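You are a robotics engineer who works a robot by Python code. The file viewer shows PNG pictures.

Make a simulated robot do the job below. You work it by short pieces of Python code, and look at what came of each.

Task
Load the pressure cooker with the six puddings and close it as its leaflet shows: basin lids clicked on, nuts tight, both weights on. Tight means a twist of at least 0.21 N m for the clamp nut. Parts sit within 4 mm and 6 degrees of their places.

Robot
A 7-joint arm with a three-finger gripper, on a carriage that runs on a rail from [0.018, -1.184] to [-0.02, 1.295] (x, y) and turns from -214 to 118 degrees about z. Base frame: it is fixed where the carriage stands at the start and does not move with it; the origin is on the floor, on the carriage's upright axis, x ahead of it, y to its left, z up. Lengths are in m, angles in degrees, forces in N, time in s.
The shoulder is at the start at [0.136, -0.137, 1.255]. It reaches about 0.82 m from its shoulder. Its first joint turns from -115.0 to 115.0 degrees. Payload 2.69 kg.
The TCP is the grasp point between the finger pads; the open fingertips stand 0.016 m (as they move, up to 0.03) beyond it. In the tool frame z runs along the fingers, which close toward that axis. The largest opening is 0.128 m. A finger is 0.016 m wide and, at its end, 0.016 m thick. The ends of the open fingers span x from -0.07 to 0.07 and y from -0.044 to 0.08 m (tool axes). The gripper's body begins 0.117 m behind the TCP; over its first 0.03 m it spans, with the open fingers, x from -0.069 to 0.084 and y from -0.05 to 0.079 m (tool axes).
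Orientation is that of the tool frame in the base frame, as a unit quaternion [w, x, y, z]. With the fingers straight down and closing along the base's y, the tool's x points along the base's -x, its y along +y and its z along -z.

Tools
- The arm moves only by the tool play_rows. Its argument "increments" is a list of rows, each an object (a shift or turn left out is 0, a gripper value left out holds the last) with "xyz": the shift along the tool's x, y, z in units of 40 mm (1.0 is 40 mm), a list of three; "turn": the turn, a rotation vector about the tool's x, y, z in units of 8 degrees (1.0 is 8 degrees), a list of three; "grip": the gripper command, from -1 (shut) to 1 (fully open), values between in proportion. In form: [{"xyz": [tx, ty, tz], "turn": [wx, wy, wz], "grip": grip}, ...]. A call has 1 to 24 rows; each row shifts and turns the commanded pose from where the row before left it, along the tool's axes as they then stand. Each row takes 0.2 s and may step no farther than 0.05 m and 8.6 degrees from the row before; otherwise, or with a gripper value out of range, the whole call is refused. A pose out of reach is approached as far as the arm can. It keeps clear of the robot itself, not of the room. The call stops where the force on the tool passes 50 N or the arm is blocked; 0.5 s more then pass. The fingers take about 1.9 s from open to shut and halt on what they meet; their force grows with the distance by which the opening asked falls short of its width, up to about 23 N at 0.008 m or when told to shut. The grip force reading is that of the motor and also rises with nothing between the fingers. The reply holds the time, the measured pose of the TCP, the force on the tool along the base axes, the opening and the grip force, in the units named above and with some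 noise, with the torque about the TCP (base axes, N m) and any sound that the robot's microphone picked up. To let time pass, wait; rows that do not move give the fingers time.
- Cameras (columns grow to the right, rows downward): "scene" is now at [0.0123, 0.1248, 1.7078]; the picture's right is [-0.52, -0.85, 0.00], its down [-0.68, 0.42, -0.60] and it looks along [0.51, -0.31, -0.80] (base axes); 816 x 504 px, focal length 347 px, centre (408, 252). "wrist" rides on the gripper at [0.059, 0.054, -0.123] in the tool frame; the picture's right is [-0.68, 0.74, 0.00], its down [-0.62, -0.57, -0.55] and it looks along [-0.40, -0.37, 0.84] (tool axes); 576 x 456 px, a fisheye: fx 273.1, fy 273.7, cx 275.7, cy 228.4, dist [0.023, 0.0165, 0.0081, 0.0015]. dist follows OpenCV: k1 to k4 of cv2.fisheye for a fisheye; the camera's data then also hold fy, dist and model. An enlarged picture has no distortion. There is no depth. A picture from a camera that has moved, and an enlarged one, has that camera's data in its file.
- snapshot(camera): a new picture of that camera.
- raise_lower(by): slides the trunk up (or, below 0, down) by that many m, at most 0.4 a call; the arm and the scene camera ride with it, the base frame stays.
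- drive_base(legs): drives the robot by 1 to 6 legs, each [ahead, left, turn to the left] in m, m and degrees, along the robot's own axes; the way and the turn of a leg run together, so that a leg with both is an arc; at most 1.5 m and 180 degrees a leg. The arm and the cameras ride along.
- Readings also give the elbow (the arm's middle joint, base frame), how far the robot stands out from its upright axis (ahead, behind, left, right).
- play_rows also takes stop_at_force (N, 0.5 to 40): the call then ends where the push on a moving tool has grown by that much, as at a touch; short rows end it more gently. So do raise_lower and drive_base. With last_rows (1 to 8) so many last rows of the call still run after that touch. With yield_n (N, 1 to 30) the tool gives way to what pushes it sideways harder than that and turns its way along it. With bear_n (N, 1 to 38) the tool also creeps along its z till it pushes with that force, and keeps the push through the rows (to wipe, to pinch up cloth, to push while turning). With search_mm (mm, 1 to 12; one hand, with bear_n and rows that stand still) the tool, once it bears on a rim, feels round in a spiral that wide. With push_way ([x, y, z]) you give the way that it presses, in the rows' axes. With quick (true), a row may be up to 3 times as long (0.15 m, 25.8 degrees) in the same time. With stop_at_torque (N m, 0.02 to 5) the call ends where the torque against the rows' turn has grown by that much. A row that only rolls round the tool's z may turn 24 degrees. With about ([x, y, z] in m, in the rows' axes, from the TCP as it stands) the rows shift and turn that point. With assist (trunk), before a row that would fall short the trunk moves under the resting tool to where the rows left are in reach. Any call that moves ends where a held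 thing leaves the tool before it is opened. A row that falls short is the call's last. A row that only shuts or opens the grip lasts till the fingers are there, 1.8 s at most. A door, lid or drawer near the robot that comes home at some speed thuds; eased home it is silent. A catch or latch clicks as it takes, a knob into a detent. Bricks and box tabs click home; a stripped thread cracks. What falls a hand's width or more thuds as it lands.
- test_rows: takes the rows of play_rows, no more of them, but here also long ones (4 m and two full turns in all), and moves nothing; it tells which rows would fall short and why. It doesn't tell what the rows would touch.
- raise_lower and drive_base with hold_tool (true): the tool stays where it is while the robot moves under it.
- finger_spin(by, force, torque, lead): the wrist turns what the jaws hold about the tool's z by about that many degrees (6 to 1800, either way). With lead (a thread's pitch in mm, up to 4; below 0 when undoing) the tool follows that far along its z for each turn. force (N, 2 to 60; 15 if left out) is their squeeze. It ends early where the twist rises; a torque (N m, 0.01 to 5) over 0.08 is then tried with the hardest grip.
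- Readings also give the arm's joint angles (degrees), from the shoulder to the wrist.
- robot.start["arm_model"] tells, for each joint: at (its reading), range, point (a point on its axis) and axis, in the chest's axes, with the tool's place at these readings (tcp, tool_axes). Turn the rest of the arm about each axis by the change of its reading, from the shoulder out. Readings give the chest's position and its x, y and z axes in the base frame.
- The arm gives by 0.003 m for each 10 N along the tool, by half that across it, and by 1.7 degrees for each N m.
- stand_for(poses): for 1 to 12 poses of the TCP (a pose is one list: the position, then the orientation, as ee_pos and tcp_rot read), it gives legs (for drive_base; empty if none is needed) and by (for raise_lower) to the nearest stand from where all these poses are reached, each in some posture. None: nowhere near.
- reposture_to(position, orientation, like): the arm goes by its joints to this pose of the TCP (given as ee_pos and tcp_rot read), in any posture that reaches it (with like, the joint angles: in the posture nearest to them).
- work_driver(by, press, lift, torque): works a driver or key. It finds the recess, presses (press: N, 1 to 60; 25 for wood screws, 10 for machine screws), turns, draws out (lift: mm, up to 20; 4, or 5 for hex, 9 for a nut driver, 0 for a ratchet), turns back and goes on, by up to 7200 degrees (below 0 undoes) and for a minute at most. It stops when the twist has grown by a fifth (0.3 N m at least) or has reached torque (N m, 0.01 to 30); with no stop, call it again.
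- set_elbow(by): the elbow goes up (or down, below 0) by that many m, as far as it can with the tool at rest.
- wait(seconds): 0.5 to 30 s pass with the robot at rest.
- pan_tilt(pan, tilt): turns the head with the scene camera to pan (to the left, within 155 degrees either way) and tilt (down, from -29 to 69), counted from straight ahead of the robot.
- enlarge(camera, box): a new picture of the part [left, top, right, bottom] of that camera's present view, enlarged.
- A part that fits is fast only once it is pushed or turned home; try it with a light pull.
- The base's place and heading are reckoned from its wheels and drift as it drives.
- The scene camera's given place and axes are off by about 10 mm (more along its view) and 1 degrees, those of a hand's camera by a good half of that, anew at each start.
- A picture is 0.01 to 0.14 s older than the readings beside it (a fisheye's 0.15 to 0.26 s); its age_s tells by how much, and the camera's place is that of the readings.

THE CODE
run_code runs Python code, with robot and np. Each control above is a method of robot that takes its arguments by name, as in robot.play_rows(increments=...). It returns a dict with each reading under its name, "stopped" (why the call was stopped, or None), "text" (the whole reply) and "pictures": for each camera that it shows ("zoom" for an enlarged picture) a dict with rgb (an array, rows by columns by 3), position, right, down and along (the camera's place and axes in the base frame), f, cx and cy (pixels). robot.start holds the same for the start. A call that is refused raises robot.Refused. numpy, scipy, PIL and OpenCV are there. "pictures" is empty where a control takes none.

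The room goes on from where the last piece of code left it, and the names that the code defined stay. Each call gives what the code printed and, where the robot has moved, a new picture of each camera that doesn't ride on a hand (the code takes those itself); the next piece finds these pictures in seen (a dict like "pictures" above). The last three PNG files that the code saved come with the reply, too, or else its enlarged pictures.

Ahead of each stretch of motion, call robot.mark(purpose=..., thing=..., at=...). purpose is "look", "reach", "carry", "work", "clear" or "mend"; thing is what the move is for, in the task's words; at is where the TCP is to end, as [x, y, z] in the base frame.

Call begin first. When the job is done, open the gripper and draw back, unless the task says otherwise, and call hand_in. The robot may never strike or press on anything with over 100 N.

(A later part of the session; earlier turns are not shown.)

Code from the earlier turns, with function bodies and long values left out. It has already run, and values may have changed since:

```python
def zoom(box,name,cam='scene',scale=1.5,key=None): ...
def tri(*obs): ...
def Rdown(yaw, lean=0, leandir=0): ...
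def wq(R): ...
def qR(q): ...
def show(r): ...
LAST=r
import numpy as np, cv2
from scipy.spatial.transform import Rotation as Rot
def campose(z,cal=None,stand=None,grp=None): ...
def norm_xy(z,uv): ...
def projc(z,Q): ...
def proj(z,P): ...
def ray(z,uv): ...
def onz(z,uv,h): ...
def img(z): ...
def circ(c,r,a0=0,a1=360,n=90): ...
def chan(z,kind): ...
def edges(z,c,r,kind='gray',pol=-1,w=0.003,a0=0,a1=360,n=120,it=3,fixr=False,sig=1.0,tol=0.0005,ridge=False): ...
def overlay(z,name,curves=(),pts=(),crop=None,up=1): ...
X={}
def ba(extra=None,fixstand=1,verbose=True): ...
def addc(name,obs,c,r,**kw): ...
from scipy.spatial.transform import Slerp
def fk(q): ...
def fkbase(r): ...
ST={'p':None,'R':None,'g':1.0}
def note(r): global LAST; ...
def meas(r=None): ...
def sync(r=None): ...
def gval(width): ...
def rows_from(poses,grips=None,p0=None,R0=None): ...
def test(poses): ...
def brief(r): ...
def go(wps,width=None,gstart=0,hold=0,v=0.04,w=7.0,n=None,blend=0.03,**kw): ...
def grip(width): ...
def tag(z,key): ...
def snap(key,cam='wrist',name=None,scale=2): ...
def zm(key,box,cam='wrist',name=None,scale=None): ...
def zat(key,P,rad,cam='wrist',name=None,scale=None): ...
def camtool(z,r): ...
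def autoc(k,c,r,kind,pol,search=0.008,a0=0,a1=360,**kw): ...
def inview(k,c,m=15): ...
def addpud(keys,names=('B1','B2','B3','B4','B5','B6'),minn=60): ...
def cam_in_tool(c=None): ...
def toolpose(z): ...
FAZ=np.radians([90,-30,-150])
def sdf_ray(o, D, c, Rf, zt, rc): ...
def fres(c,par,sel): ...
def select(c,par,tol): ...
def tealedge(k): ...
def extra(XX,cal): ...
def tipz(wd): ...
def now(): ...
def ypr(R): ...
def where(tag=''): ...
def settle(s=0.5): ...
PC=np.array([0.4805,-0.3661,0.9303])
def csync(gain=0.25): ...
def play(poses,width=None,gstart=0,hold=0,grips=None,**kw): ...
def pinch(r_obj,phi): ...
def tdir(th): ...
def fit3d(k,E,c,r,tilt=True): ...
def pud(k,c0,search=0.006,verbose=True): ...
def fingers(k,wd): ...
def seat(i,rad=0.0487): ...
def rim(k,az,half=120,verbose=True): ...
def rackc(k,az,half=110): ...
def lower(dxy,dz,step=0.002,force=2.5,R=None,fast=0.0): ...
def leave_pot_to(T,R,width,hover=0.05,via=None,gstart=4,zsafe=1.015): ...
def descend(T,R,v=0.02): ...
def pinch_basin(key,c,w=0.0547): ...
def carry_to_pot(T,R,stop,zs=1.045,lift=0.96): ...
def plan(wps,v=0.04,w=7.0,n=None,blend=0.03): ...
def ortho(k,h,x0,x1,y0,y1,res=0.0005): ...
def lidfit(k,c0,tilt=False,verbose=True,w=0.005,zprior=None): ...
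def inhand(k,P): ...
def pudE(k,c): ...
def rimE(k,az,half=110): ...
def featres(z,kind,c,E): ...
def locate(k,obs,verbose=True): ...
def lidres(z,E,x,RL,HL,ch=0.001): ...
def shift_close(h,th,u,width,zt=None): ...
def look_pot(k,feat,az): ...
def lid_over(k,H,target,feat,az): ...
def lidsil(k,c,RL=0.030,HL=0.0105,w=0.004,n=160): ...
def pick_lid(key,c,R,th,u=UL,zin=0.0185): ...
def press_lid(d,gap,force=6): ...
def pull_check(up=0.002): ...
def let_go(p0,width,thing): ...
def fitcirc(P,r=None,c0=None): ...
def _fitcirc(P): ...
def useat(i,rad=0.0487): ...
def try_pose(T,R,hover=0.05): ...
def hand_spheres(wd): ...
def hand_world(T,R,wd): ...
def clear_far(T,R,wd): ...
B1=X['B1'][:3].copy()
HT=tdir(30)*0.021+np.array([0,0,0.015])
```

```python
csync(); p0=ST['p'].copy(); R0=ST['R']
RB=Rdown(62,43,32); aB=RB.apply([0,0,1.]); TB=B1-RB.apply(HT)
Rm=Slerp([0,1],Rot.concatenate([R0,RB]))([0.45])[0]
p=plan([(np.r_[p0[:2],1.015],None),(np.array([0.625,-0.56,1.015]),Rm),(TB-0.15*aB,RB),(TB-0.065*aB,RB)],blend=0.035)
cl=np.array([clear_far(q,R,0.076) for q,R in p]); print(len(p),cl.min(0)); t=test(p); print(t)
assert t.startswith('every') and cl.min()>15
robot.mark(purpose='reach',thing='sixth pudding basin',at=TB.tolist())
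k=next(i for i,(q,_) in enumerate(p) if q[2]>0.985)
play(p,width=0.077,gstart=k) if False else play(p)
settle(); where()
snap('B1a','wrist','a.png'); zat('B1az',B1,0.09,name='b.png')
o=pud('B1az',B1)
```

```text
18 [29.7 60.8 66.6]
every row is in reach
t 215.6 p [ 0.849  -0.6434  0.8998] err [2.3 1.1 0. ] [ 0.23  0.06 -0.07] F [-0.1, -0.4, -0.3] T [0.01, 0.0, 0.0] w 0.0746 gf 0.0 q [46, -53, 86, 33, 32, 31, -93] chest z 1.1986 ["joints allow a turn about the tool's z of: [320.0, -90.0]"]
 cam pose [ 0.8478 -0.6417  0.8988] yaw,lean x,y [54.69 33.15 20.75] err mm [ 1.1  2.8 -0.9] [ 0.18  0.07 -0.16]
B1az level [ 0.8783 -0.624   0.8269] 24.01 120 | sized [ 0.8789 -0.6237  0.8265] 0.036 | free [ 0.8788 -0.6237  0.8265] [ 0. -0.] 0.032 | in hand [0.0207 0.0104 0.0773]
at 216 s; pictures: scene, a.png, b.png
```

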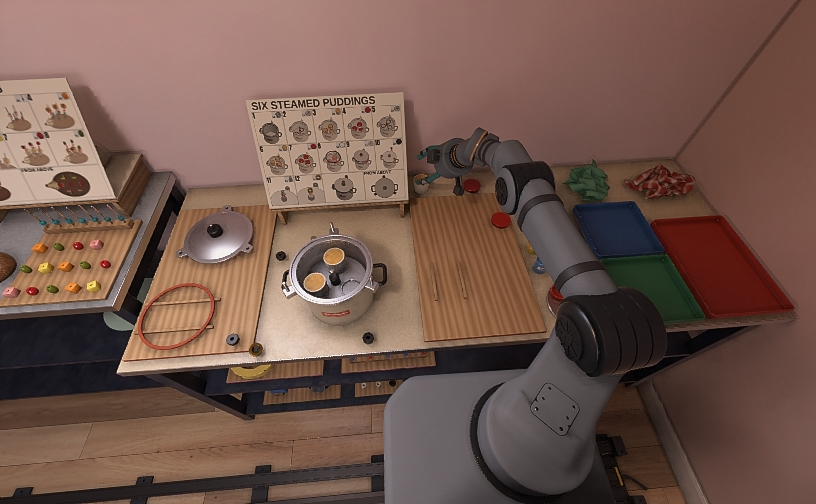

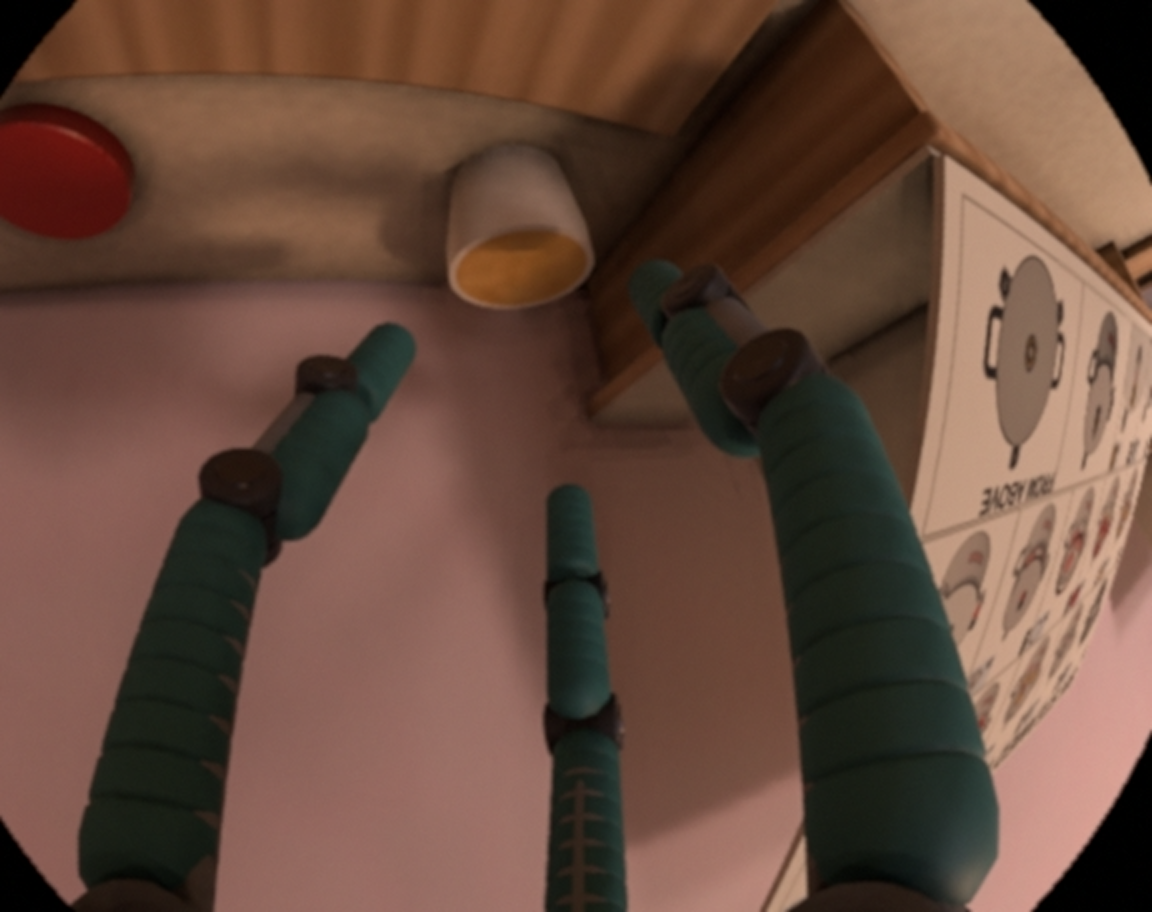

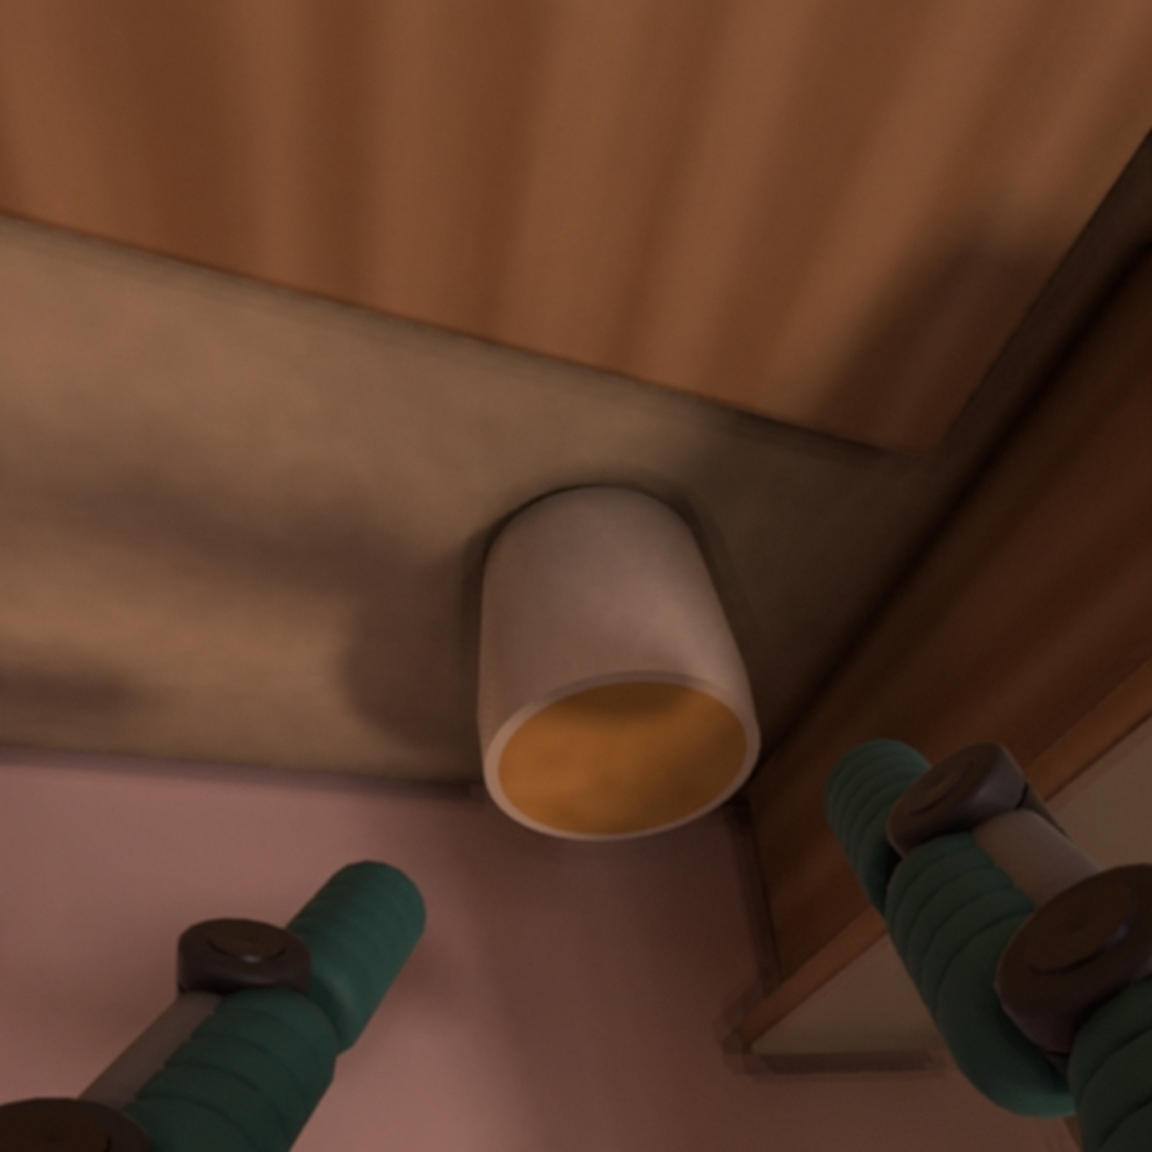

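```python
print('side foot at wall',onz('B1a',(590/2,292/2),0.78),'side foot near board',onz('B1a',(690/2,150/2),0.78),'board corner',onz('B1a',(678/2,136/2),0.792))
print('platform edge', onz('B1a',(590/2,412/2),0.86), onz('B1a',(932/2,150/2),0.864))
B1=np.array([0.8788,-0.6237,0.8266])
for hu,hz in [(0.021,0.015),(0.016,0.011),(0.013,0.009),(0.012,0.008)]:
    HT=tdir(30)*hu+[0,0,hz]; T=B1-RB.apply(HT)
    w_=0.0644; rho=w_/2+0.008
    tips=[T+RB.apply(tdir(a)*rho+[0,0,tipz(w_)-0.008]) for a in (90,-30,-150)]
    d=tdir(32); l=tdir(122)
    print(hu,hz,'T',T.round(4),[(round((t-B1)@d*1000,1),round((t-B1)@l*1000,1),round((t-B1)[2]*1000,1)) for t in tips],clear_far(T,RB,0.075))
    P,rr=hand_world(T,RB,0.075); low=P[:,2]<0.875; print('   max y low parts',(P[low,1]+rr[low]).max())
# L1 as seen on the way
zat('L1a',X['L1'],0.07,name='b.png'); 
try:
    print(lidfit('L1a',np.array([0.8797,-0.7997,0.791]))[0])
except Exception as e: print(e)
```

```text
side foot at wall [ 0.8707 -0.7078  0.78  ] side foot near board [ 0.838  -0.6928  0.78  ] board corner [ 0.8272 -0.6951  0.792 ]
platform edge [ 0.8146 -0.7017  0.86  ] [ 0.7758 -0.6759  0.864 ]
0.021 0.015 T [ 0.8831 -0.621   0.8519] [(np.float64(4.9), np.float64(34.8), np.float64(-4.0)), (np.float64(4.9), np.float64(-34.8), np.float64(-4.0)), (np.float64(49.0), np.float64(0.0), np.float64(37.2))] [10.7 24.6 29.7]
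   max y low parts -0.5794508787700483
0.016 0.011 T [ 0.8824 -0.6215  0.8456] [(np.float64(4.0), np.float64(34.8), np.float64(-10.3)), (np.float64(4.0), np.float64(-34.8), np.float64(-10.3)), (np.float64(48.1), np.float64(0.0), np.float64(30.8))] [11.2 25.4 24.8]
   max y low parts -0.5799430545706393
0.013 0.009 T [ 0.8817 -0.6219  0.842 ] [(np.float64(3.2), np.float64(34.8), np.float64(-13.8)), (np.float64(3.2), np.float64(-34.8), np.float64(-13.8)), (np.float64(47.3), np.float64(0.0), np.float64(27.3))] [11.6 26.1 22.1]
   max y low parts -0.580382921678663
0.012 0.008 T [ 0.8816 -0.6219  0.8406] [(np.float64(3.1), np.float64(34.8), np.float64(-15.2)), (np.float64(3.1), np.float64(-34.8), np.float64(-15.2)), (np.float64(47.2), np.float64(0.0), np.float64(25.9))] [11.6 26.2 21.2]
   max y low parts -0.5804090760249467
L1a lid [ 0.8801 -0.8001  0.7897] tilt [ 0. -0.] 158 med 0.059
[ 0.8801 -0.8001  0.7897]
at 216 s; pictures: b.png
```

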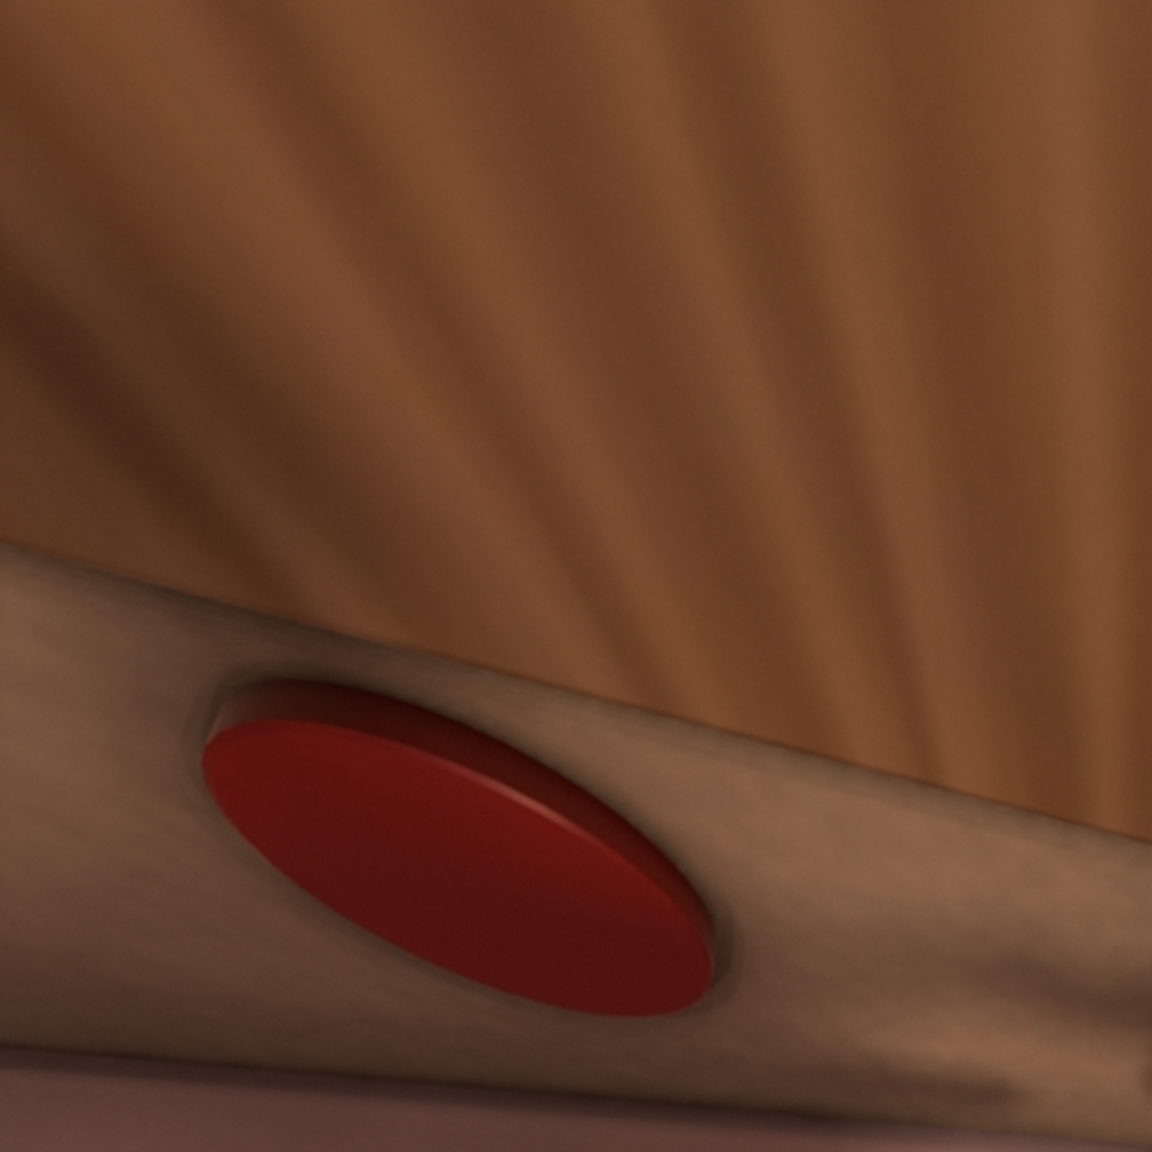

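```python
print('side foot at wall',onz('B1a',(590,292),0.78),'side foot near board',onz('B1a',(690,150),0.78),onz('B1a',(800,10),0.78),'board corner',onz('B1a',(678,136),0.792))
print('platform edge', onz('B1a',(590,412),0.86), onz('B1a',(932,150),0.864))
print('wall foot',onz('B1a',(300,284),0.78),onz('B1a',(100,290),0.78))
```

```text
side foot at wall [ 0.9552 -0.5478  0.78  ] side foot near board [ 0.8415 -0.5566  0.78  ] [ 0.768  -0.5598  0.78  ] board corner [ 0.8281 -0.5759  0.792 ]
platform edge [ 0.9381 -0.5729  0.86  ] [ 0.7548 -0.5743  0.864 ]
wall foot [ 0.9611 -0.7055  0.78  ] [ 0.9613 -0.8083  0.78  ]
at 216 s; pictures: none, as the robot has not moved
```

```python
HT=tdir(30)*0.0138+np.array([0,0,0.0098])
h=inhand('B1az',B1); csync()
T=ST['p']+ST['R'].apply(h-HT); R=ST['R']
p=plan([(T-0.025*aB,R),(T,R)],v=0.018,blend=0.01); t=test(p); print(len(p),t,T)
assert t.startswith('every')
play(p); settle(); where()
snap('B1b','wrist','a.png'); zat('B1bz',B1,0.06,name='b.png'); o=pud('B1bz',B1); h=inhand('B1bz',o[1]); print('u,v,z',h@tdir(30),h@tdir(120),h[2])
```

```text
6 every row is in reach [ 0.8817 -0.622   0.8432]
t 217.8 p [ 0.8802 -0.6273  0.8429] err [-1.5 -5.3 -0.3] [0.18 0.19 0.1 ] F [-0.2, -0.1, 0.1] T [-0.01, -0.02, 0.01] w 0.0746 gf 0.1 q [21, -24, 98, 20, 33, 35, -99] chest z 1.1986 ["joints allow a turn about the tool's z of: [290.0, -70.0]"]
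 cam pose [ 0.8797 -0.6245  0.8423] yaw,lean x,y [54.79 33.15 20.8 ] err mm [-2.1 -2.5 -0.8] [ 0.12  0.   -0.02]
B1bz level [ 0.8769 -0.6244  0.8266] 23.84 120 | sized [ 0.8782 -0.6238  0.826 ] 0.037 | free [ 0.8782 -0.6238  0.826 ] [-0. -0.] 0.041 | in hand [0.0095 0.0071 0.0114]
u,v,z 0.01181035039001943 0.0013551081594098836 0.011357479181561714
at 218 s; pictures: scene, a.png, b.png
```

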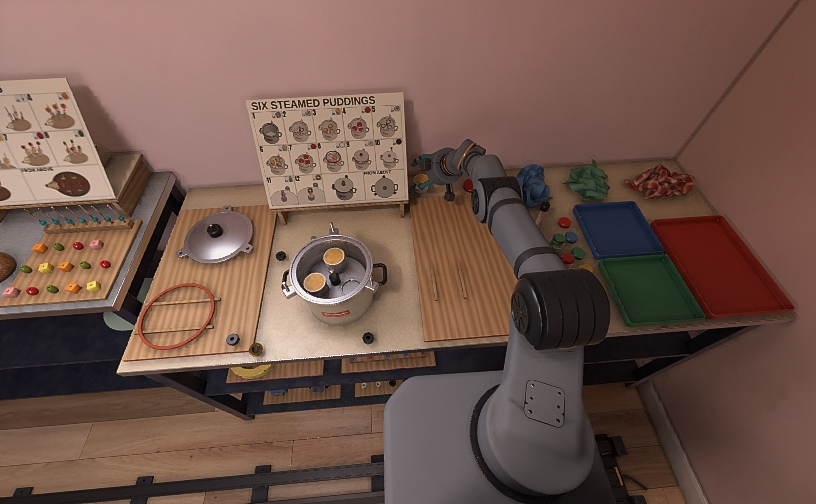

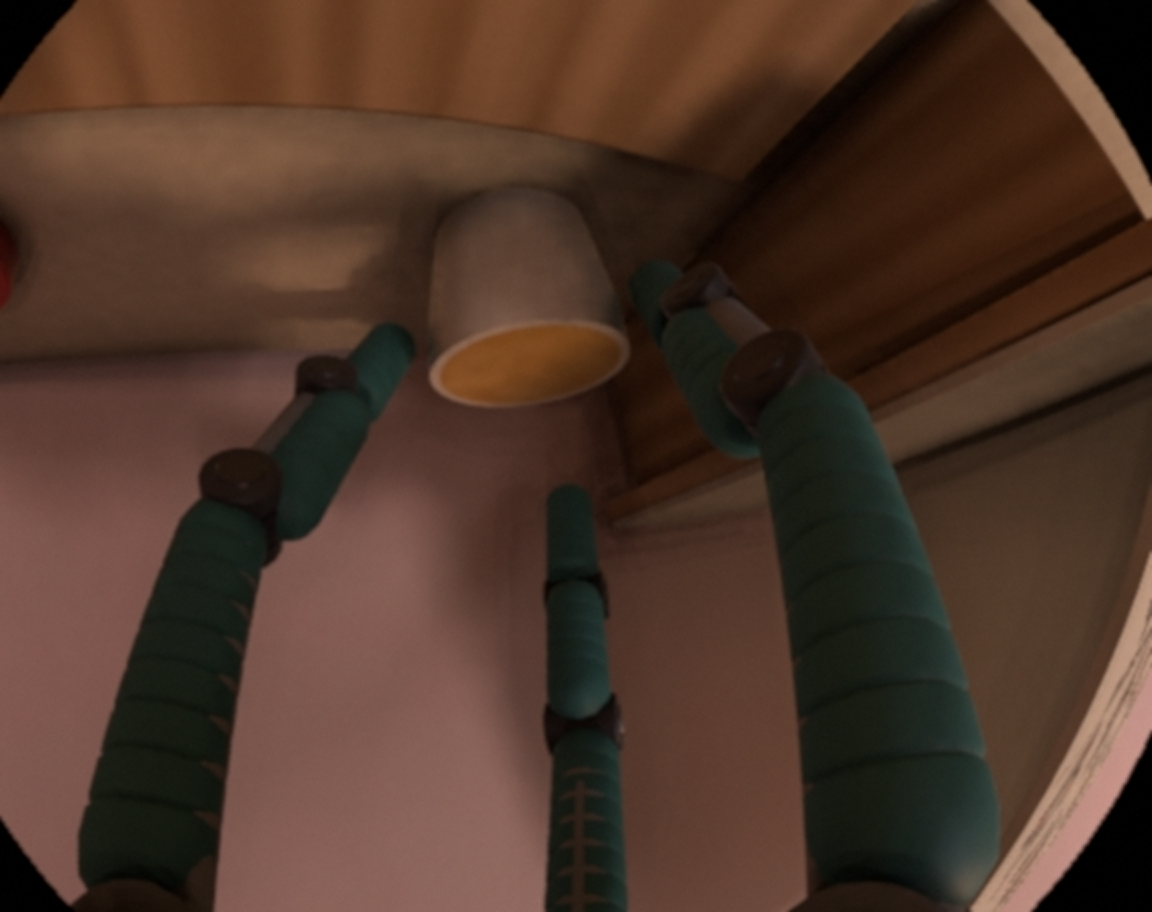

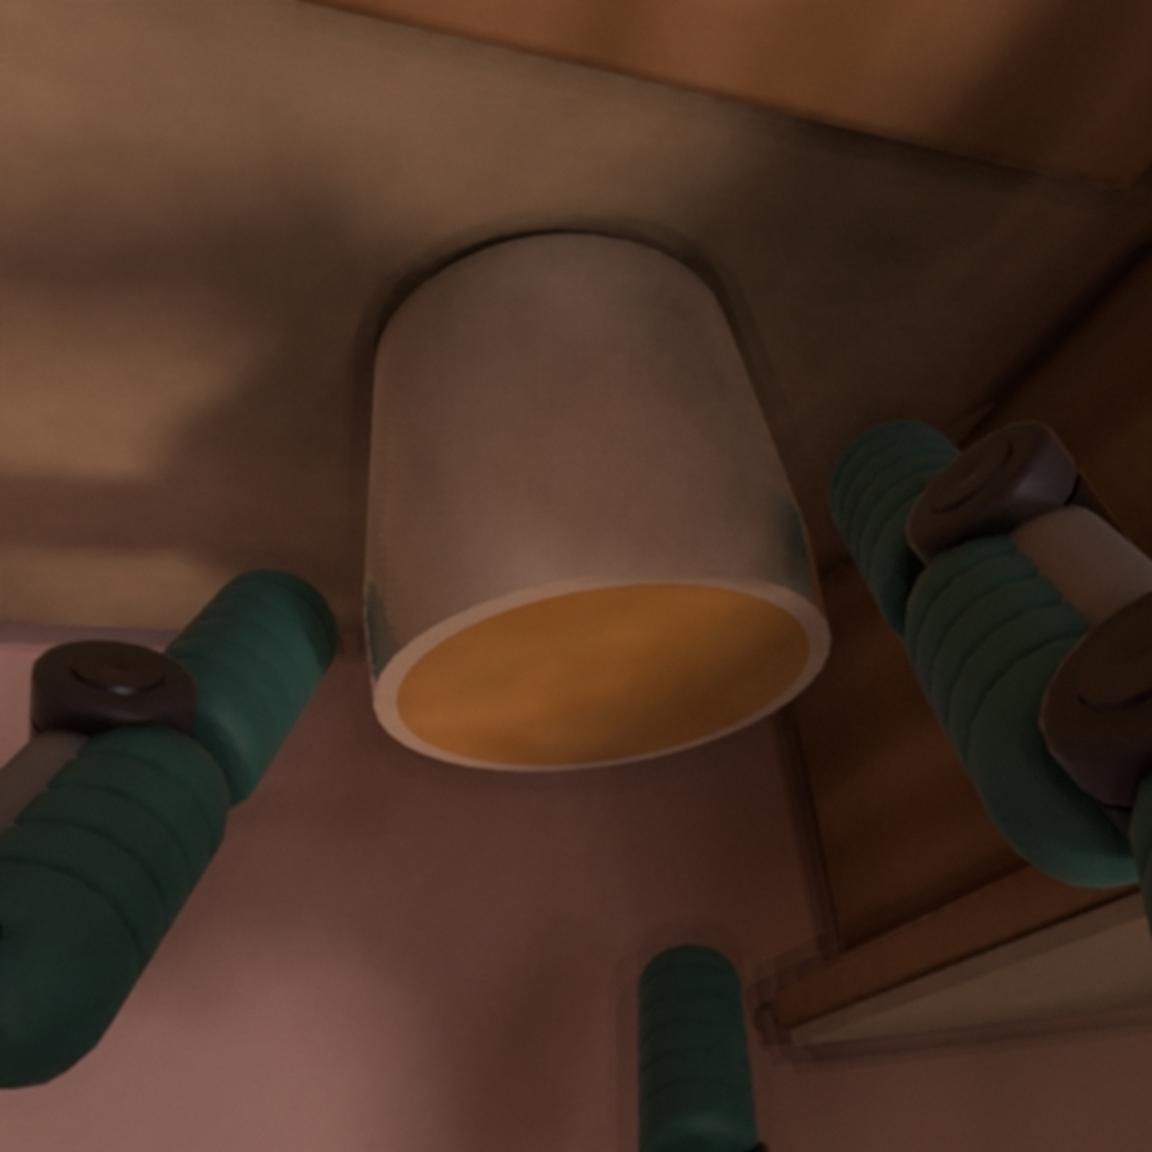

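```python
csync(); shift_close(h,30,0.0122,0.0575,zt=0.0098); settle()
print('w',LAST['grip_width'],'gf',LAST['gripper_force'],LAST['ft_force']); where()
zat('B1c',B1,0.06,name='b.png'); o=pud('B1c',B1); HB=inhand('B1c',o[1]); print('u,v,z',HB@tdir(30),HB@tdir(120),HB[2])
```

```text
shift [-1.   1.   1.6]
t 219.7 p [ 0.8799 -0.6251  0.8419] err [-0.2 -2.4  0.4] [0.11 0.04 0.07] F [-0.4, 0.5, -2.0] T [-0.02, 0.01, -0.01] w 0.0625 gf 12.6 q [21, -24, 98, 20, 33, 35, -99] chest z 1.1986 ['mean force: [0.0, -0.11, 0.21]', "joints allow a turn about the tool's z of: [290.0, -70.0]"]
w 0.0625 gf 12.7 [-0.3, 0.2, -0.5]
 cam pose [ 0.8788 -0.6232  0.8417] yaw,lean x,y [54.8  33.09 20.8 ] err mm [-1.3 -0.6  0.2] [ 0.1   0.08 -0.02]
B1c level [ 0.8773 -0.6241  0.8266] 24.12 120 | sized [ 0.8772 -0.6241  0.8267] 0.059 | free [ 0.8771 -0.6241  0.8267] [-0.   0.2] 0.043 | in hand [0.01   0.0059 0.0096]
u,v,z 0.01157444535586067 6.545688248803891e-05 0.009743984988881599
at 220 s; pictures: scene, b.png
```

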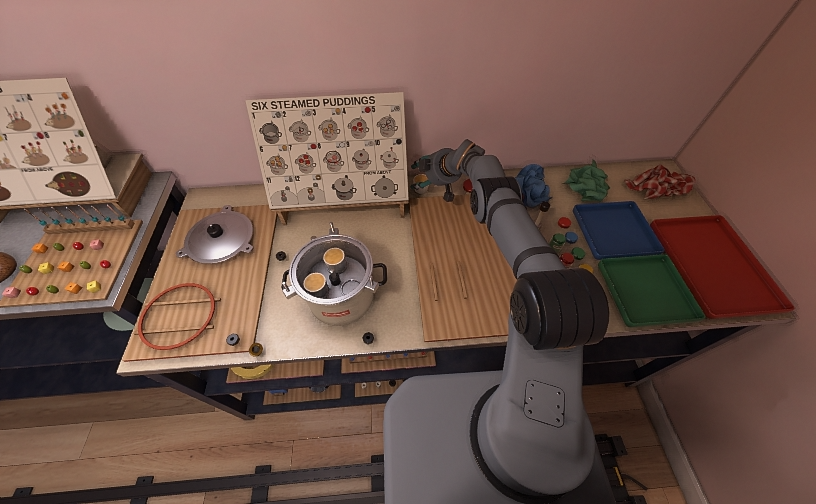

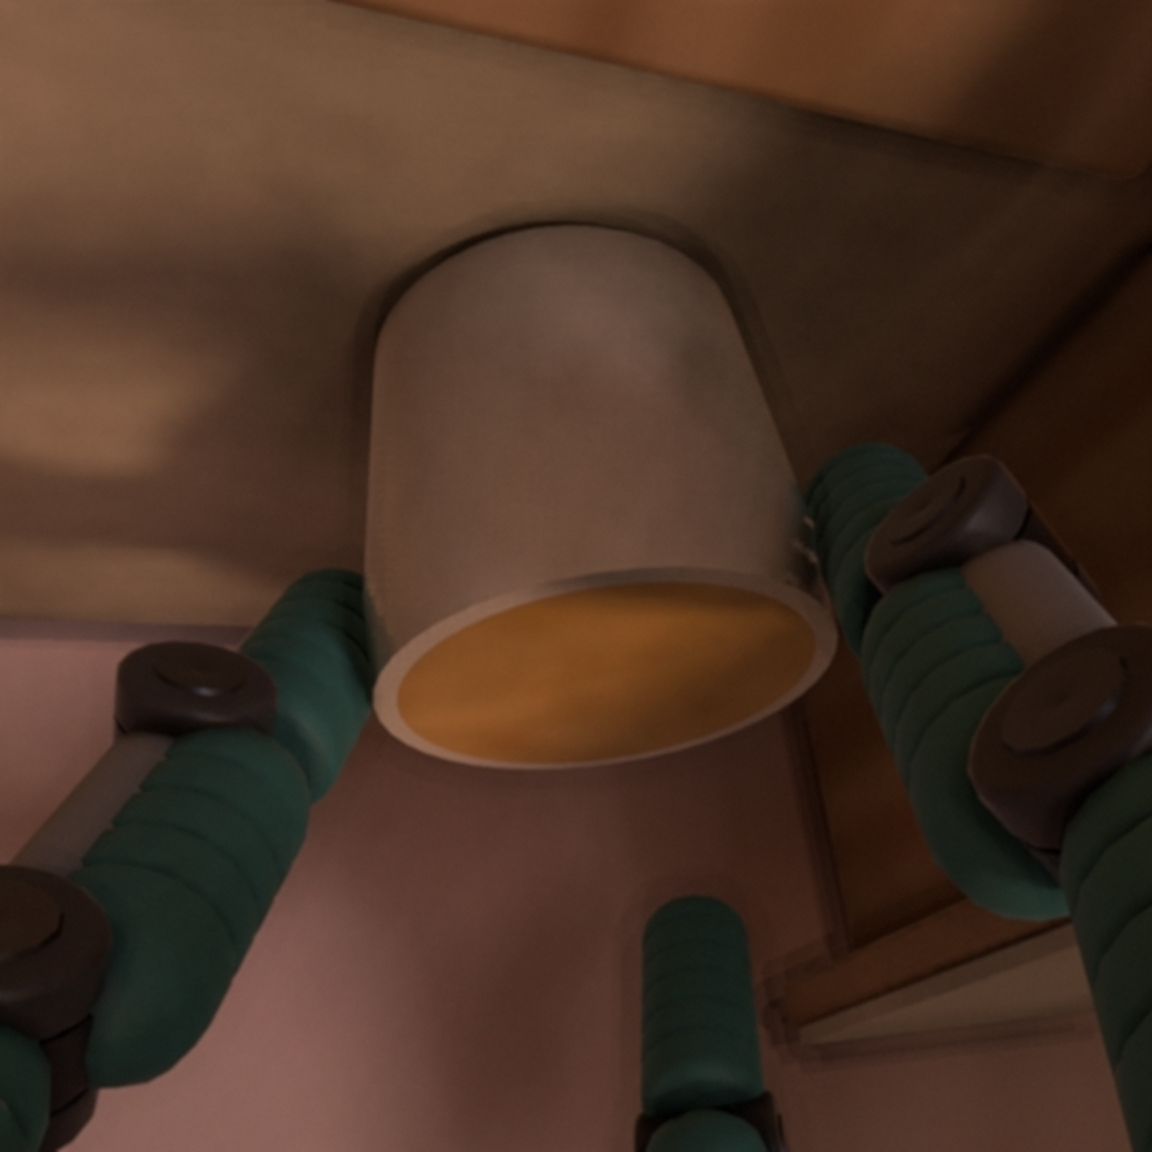

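```python
csync(); p0=ST['p'].copy(); R=ST['R']; c0=o[1].copy()
SD=np.array([0.68,-0.69,0.8397]); D=SD-c0
robot.mark(purpose='carry',thing='sixth pudding basin',at=(p0+D).tolist())
p=plan([(p0+[-0.006,-0.006,0.034],R),(p0+D*[1,1,0]+[0,0,0.034],R),(p0+D+[0,0,0.005],R)],v=0.03,blend=0.015)
cl=np.array([clear_far(q,R_,0.0625) for q,R_ in p]); print(len(p),cl.min(0)); t=test(p); print(t); print(np.array([q-p0 for q,_ in p]).round(3))
assert t.startswith('every')
play(p); settle(); where()
zat('B1d',SD,0.06,name='b.png'); o=pud('B1d',SD+[0,0,0.005])
```

```text
10 [16.2 34.9 27.9]
every row is in reach
[[-0.003 -0.003  0.015]
 [-0.017 -0.009  0.034]
 [-0.044 -0.018  0.034]
 [-0.071 -0.026  0.034]
 [-0.098 -0.035  0.034]
 [-0.125 -0.043  0.034]
 [-0.152 -0.052  0.034]
 [-0.179 -0.06   0.034]
 [-0.197 -0.066  0.028]
 [-0.197 -0.066  0.018]]
t 222.7 p [ 0.6844 -0.6892  0.8601] err [ 2.8 -0.1  0.4] [-0.01  0.11  0.16] F [0.3, 0.5, -0.5] T [-0.01, -0.02, -0.01] w 0.0625 gf 12.8 q [106, -112, 88, 38, 45, 26, -106] chest z 1.1986 ["joints allow a turn about the tool's z of: [360.0, -20.0]"]
 cam pose [ 0.6834 -0.6889  0.8608] yaw,lean x,y [54.77 33.1  20.7 ] err mm [1.8 0.2 1.1] [-0.01  0.08 -0.07]
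B1d level [ 0.684  -0.6888  0.8447] 24.49 120 | sized [ 0.6821 -0.6897  0.8456] 0.066 | free [ 0.6818 -0.6898  0.8458] [0.  0.2] 0.028 | in hand [0.01   0.0059 0.0098]
at 223 s; pictures: scene, b.png
```

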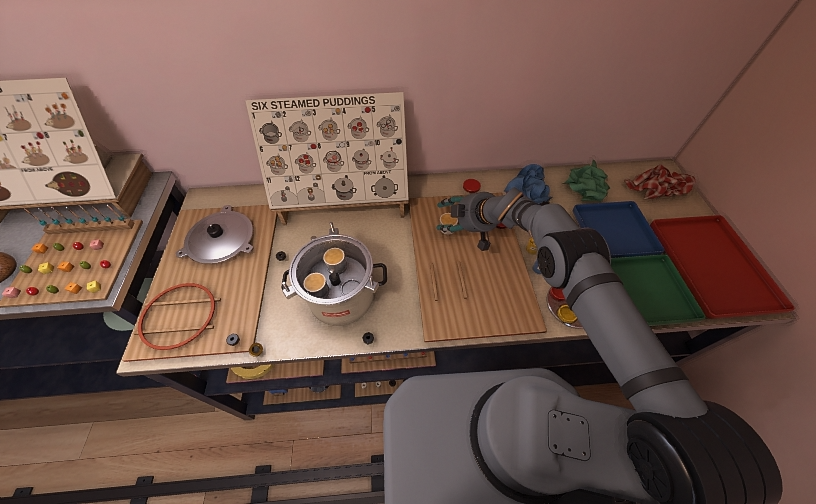

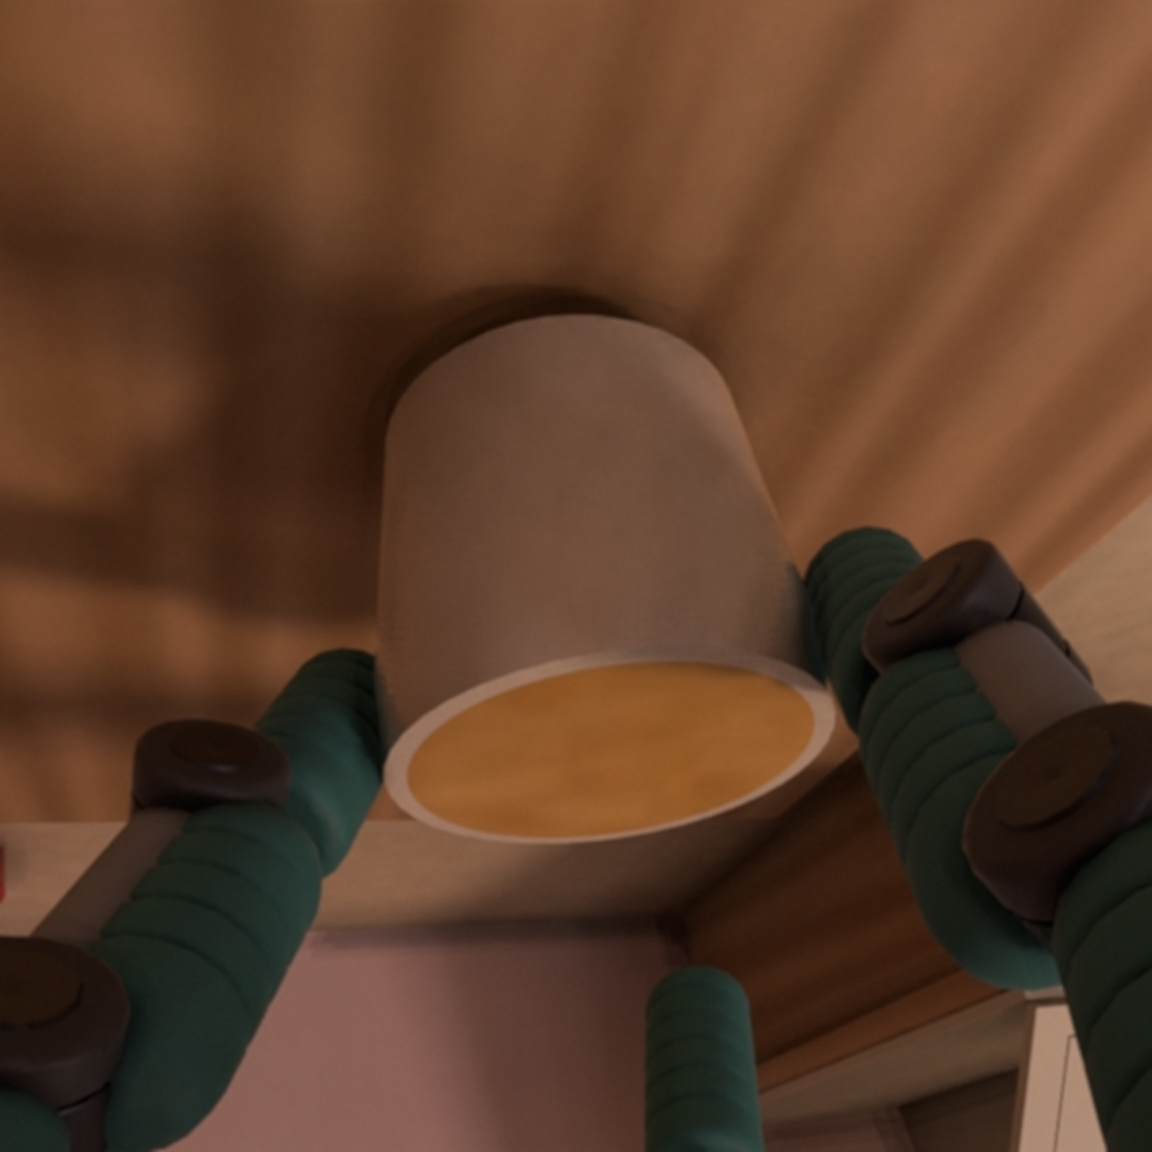

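```python
csync(); r=lower((0,0),0.009,step=0.002,force=2.0); r=settle(); brief(r)
zat('B1e',SD,0.06); o=pud('B1e',SD+[0.002,0,0]); c=o[1].copy(); print(c)
assert abs(c[2]-0.8397)<0.0025
csync(); p0=ST['p'].copy(); R0=ST['R']; h0=inhand('B1e',c); cc=p0+R0.apply(h0)   # basin in the commanded frame
RU=Rdown(62); h1=tdir(30)*0.0295+[0,0,0.016]
sl=Slerp([0,1],Rot.concatenate([R0,RU])); n=9; poses=[(p0,R0)]*3
for i in range(1,n+1):
    s=i/n; s=0.5*s+0.5*(3*s*s-2*s**3); Ri=sl([s])[0]; poses.append((cc-Ri.apply(h0+(h1-h0)*s),Ri))
t=test(poses); print(t); assert t.startswith('every')
robot.mark(purpose='reach',thing='sixth pudding basin (upright grip)',at=poses[-1][0].tolist())
play(poses,width=0.086,gstart=0); settle(); where()
zat('B1f',c,0.07,name='b.png'); o=pud('B1f',c); h=inhand('B1f',o[1]); print('u,v,z',h@tdir(30),h@tdir(120),h[2])
```

```text
t 224.8 p [ 0.6852 -0.6901  0.8536] err [ 1.8 -1.2  1.8] [ 0.07  0.09 -0.  ] F [-0.4, -0.2, 0.3] T [0.04, 0.04, -0.02] w 0.0625 gf 12.9 q [105, -112, 89, 37, 46, 26, -106] chest z 1.1986 ["joints allow a turn about the tool's z of: [360.0, -20.0]", "stopped in row 5: the force on the tool changed by as much as was asked; the commanded pose now lies on the row's line, as far along as the tool got"]
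STOPPED stopped in row 5: the force on the tool changed by as much as was asked; the commanded pose now lies on the row's line, as far along as the tool got
t 225.3 p [ 0.6852 -0.6901  0.8536] err [ 1.4 -0.4  0.9] [0.09 0.05 0.  ] F [0.2, -0.4, -0.1] T [0.02, -0.06, -0.02] w 0.0625 gf 12.7 q [105, -112, 89, 37, 46, 26, -106] chest z 1.1986 ['mean force: [-0.29, -0.32, 0.14]']
B1e level [ 0.6779 -0.6924  0.8397] 23.18 120 | sized [ 0.6825 -0.6904  0.8375] 0.068 | free [ 0.6822 -0.6905  0.8377] [0.1 0.2] 0.032 | in hand [0.01   0.0059 0.0098]
[ 0.6825 -0.6904  0.8375]
every row is in reach
t 228.6 p [ 0.7096 -0.6741  0.855 ] err [2.1 0.6 1.5] [0.1  0.06 0.1 ] F [0.7, -0.9, -0.9] T [0.01, -0.01, 0.04] w 0.0853 gf 0.1 q [26, -37, 78, 43, -19, 69, -71] chest z 1.1986 ["joints allow a turn about the tool's z of: [240.0, -100.0]"]
 cam pose [ 0.708  -0.6751  0.8554] yaw,lean x,y [61.99  0.06  0.09] err mm [ 0.5 -0.4  1.9] [ 0.09 -0.06 -0.01]
B1f level [ 0.6841 -0.6908  0.8375] 24.62 120 | sized [ 0.6831 -0.6909  0.8405] 0.02 | free [ 0.6831 -0.6909  0.8405] [ 0.1 -0. ] 0.02 | in hand [0.0257 0.0146 0.0149]
u,v,z 0.029502195354112404 -0.00020417113181816888 0.014894743789902909
at 229 s; pictures: scene, b.png
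```

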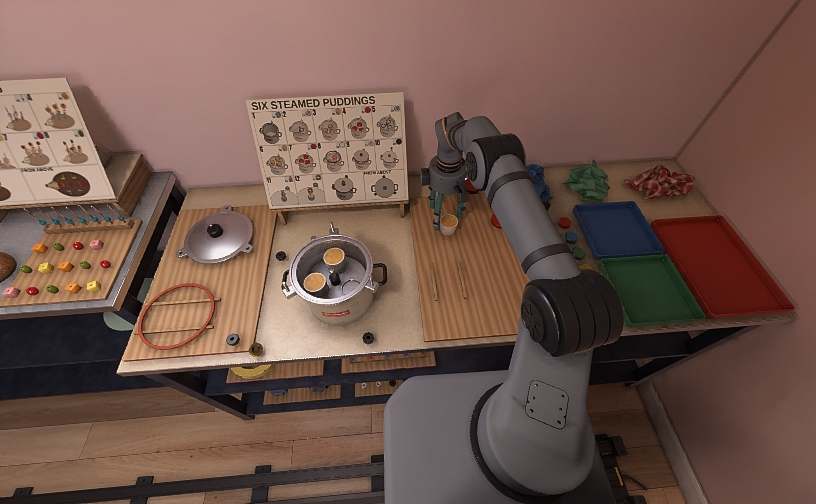

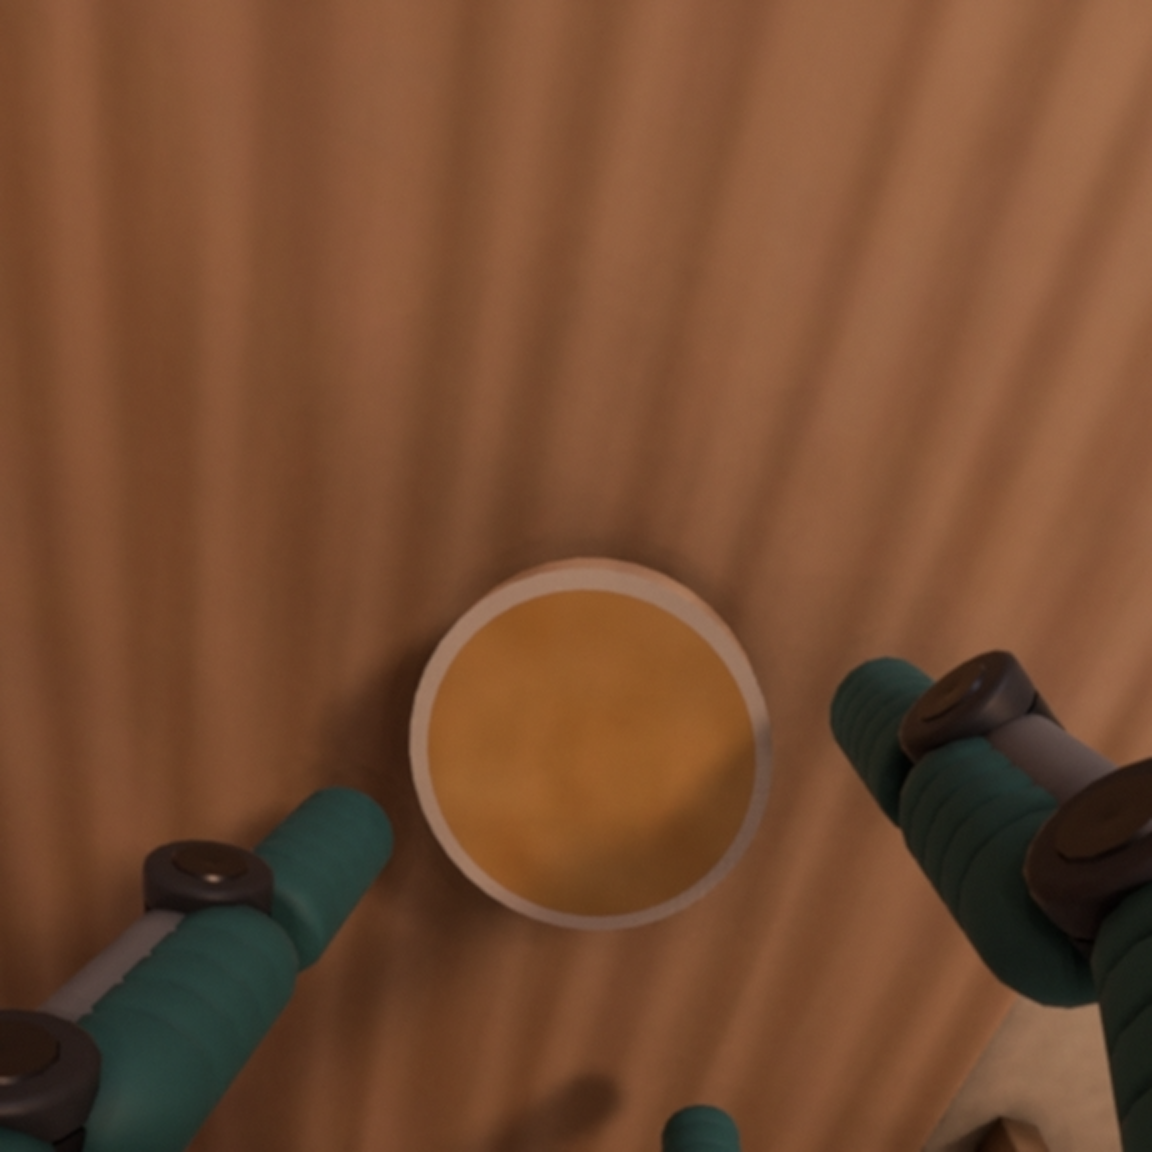

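```python
csync(); H=pinch_basin('B1g',o[1],w=0.054)
print('u,v,z',H@tdir(30),H@tdir(120),H[2])
R=Rdown(89.4); S2=np.r_[useat(2),0.909]
T=S2-R.apply(H); print(T)
robot.mark(purpose='carry',thing='sixth pudding basin',at=T.tolist())
carry_to_pot(T,R,T[2]+0.030)
snap('B1h','wrist','a.png'); zat('B1hz',np.r_[PC[:2],0.91],0.115,name='b.png')
```

```text
t 230.4 p [ 0.7093 -0.6746  0.8549] err [ 1.3  0.5 -0.5] [ 0.04 -0.08  0.11] F [-0.4, -0.5, 0.2] T [0.02, 0.0, 0.03] w 0.0606 gf 14.1 q [27, -37, 78, 44, -19, 69, -71] chest z 1.1986 ['mean force: [-0.08, -0.23, 0.23]', "joints allow a turn about the tool's z of: [240.0, -100.0]"]
B1g level [ 0.6832 -0.6908  0.8405] 24.1 120 | sized [ 0.6832 -0.6908  0.8405] 0.018 | free [ 0.6832 -0.6908  0.8405] [ 0.1 -0. ] 0.018 | in hand [0.0252 0.0145 0.0149]
H [0.0252 0.0145 0.015 ] gf 13.9 w 0.0606
u,v,z 0.02906019991633139 1.3345699500727183e-05 0.014994714632773354
[ 0.4696 -0.3815  0.924 ]
18 every row is in reach
t 235.0 p [ 0.4706 -0.3833  0.9522] err [ 1.  -1.8 -1.8] [0.   0.16 0.11] F [0.1, 0.3, -1.1] T [0.07, -0.03, 0.0] w 0.0606 gf 13.9 q [28, -84, 55, 70, -18, 65, -51] chest z 1.1988 ["joints allow a turn about the tool's z of: [230.0, -120.0]"]
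 cam pose [ 0.4694 -0.3815  0.9528] yaw,lean x,y [89.43 -0.08  0.03] err mm [-0.2  0.  -1.2] [0.03 0.08 0.03]
at 235 s; pictures: scene, a.png, b.png
```

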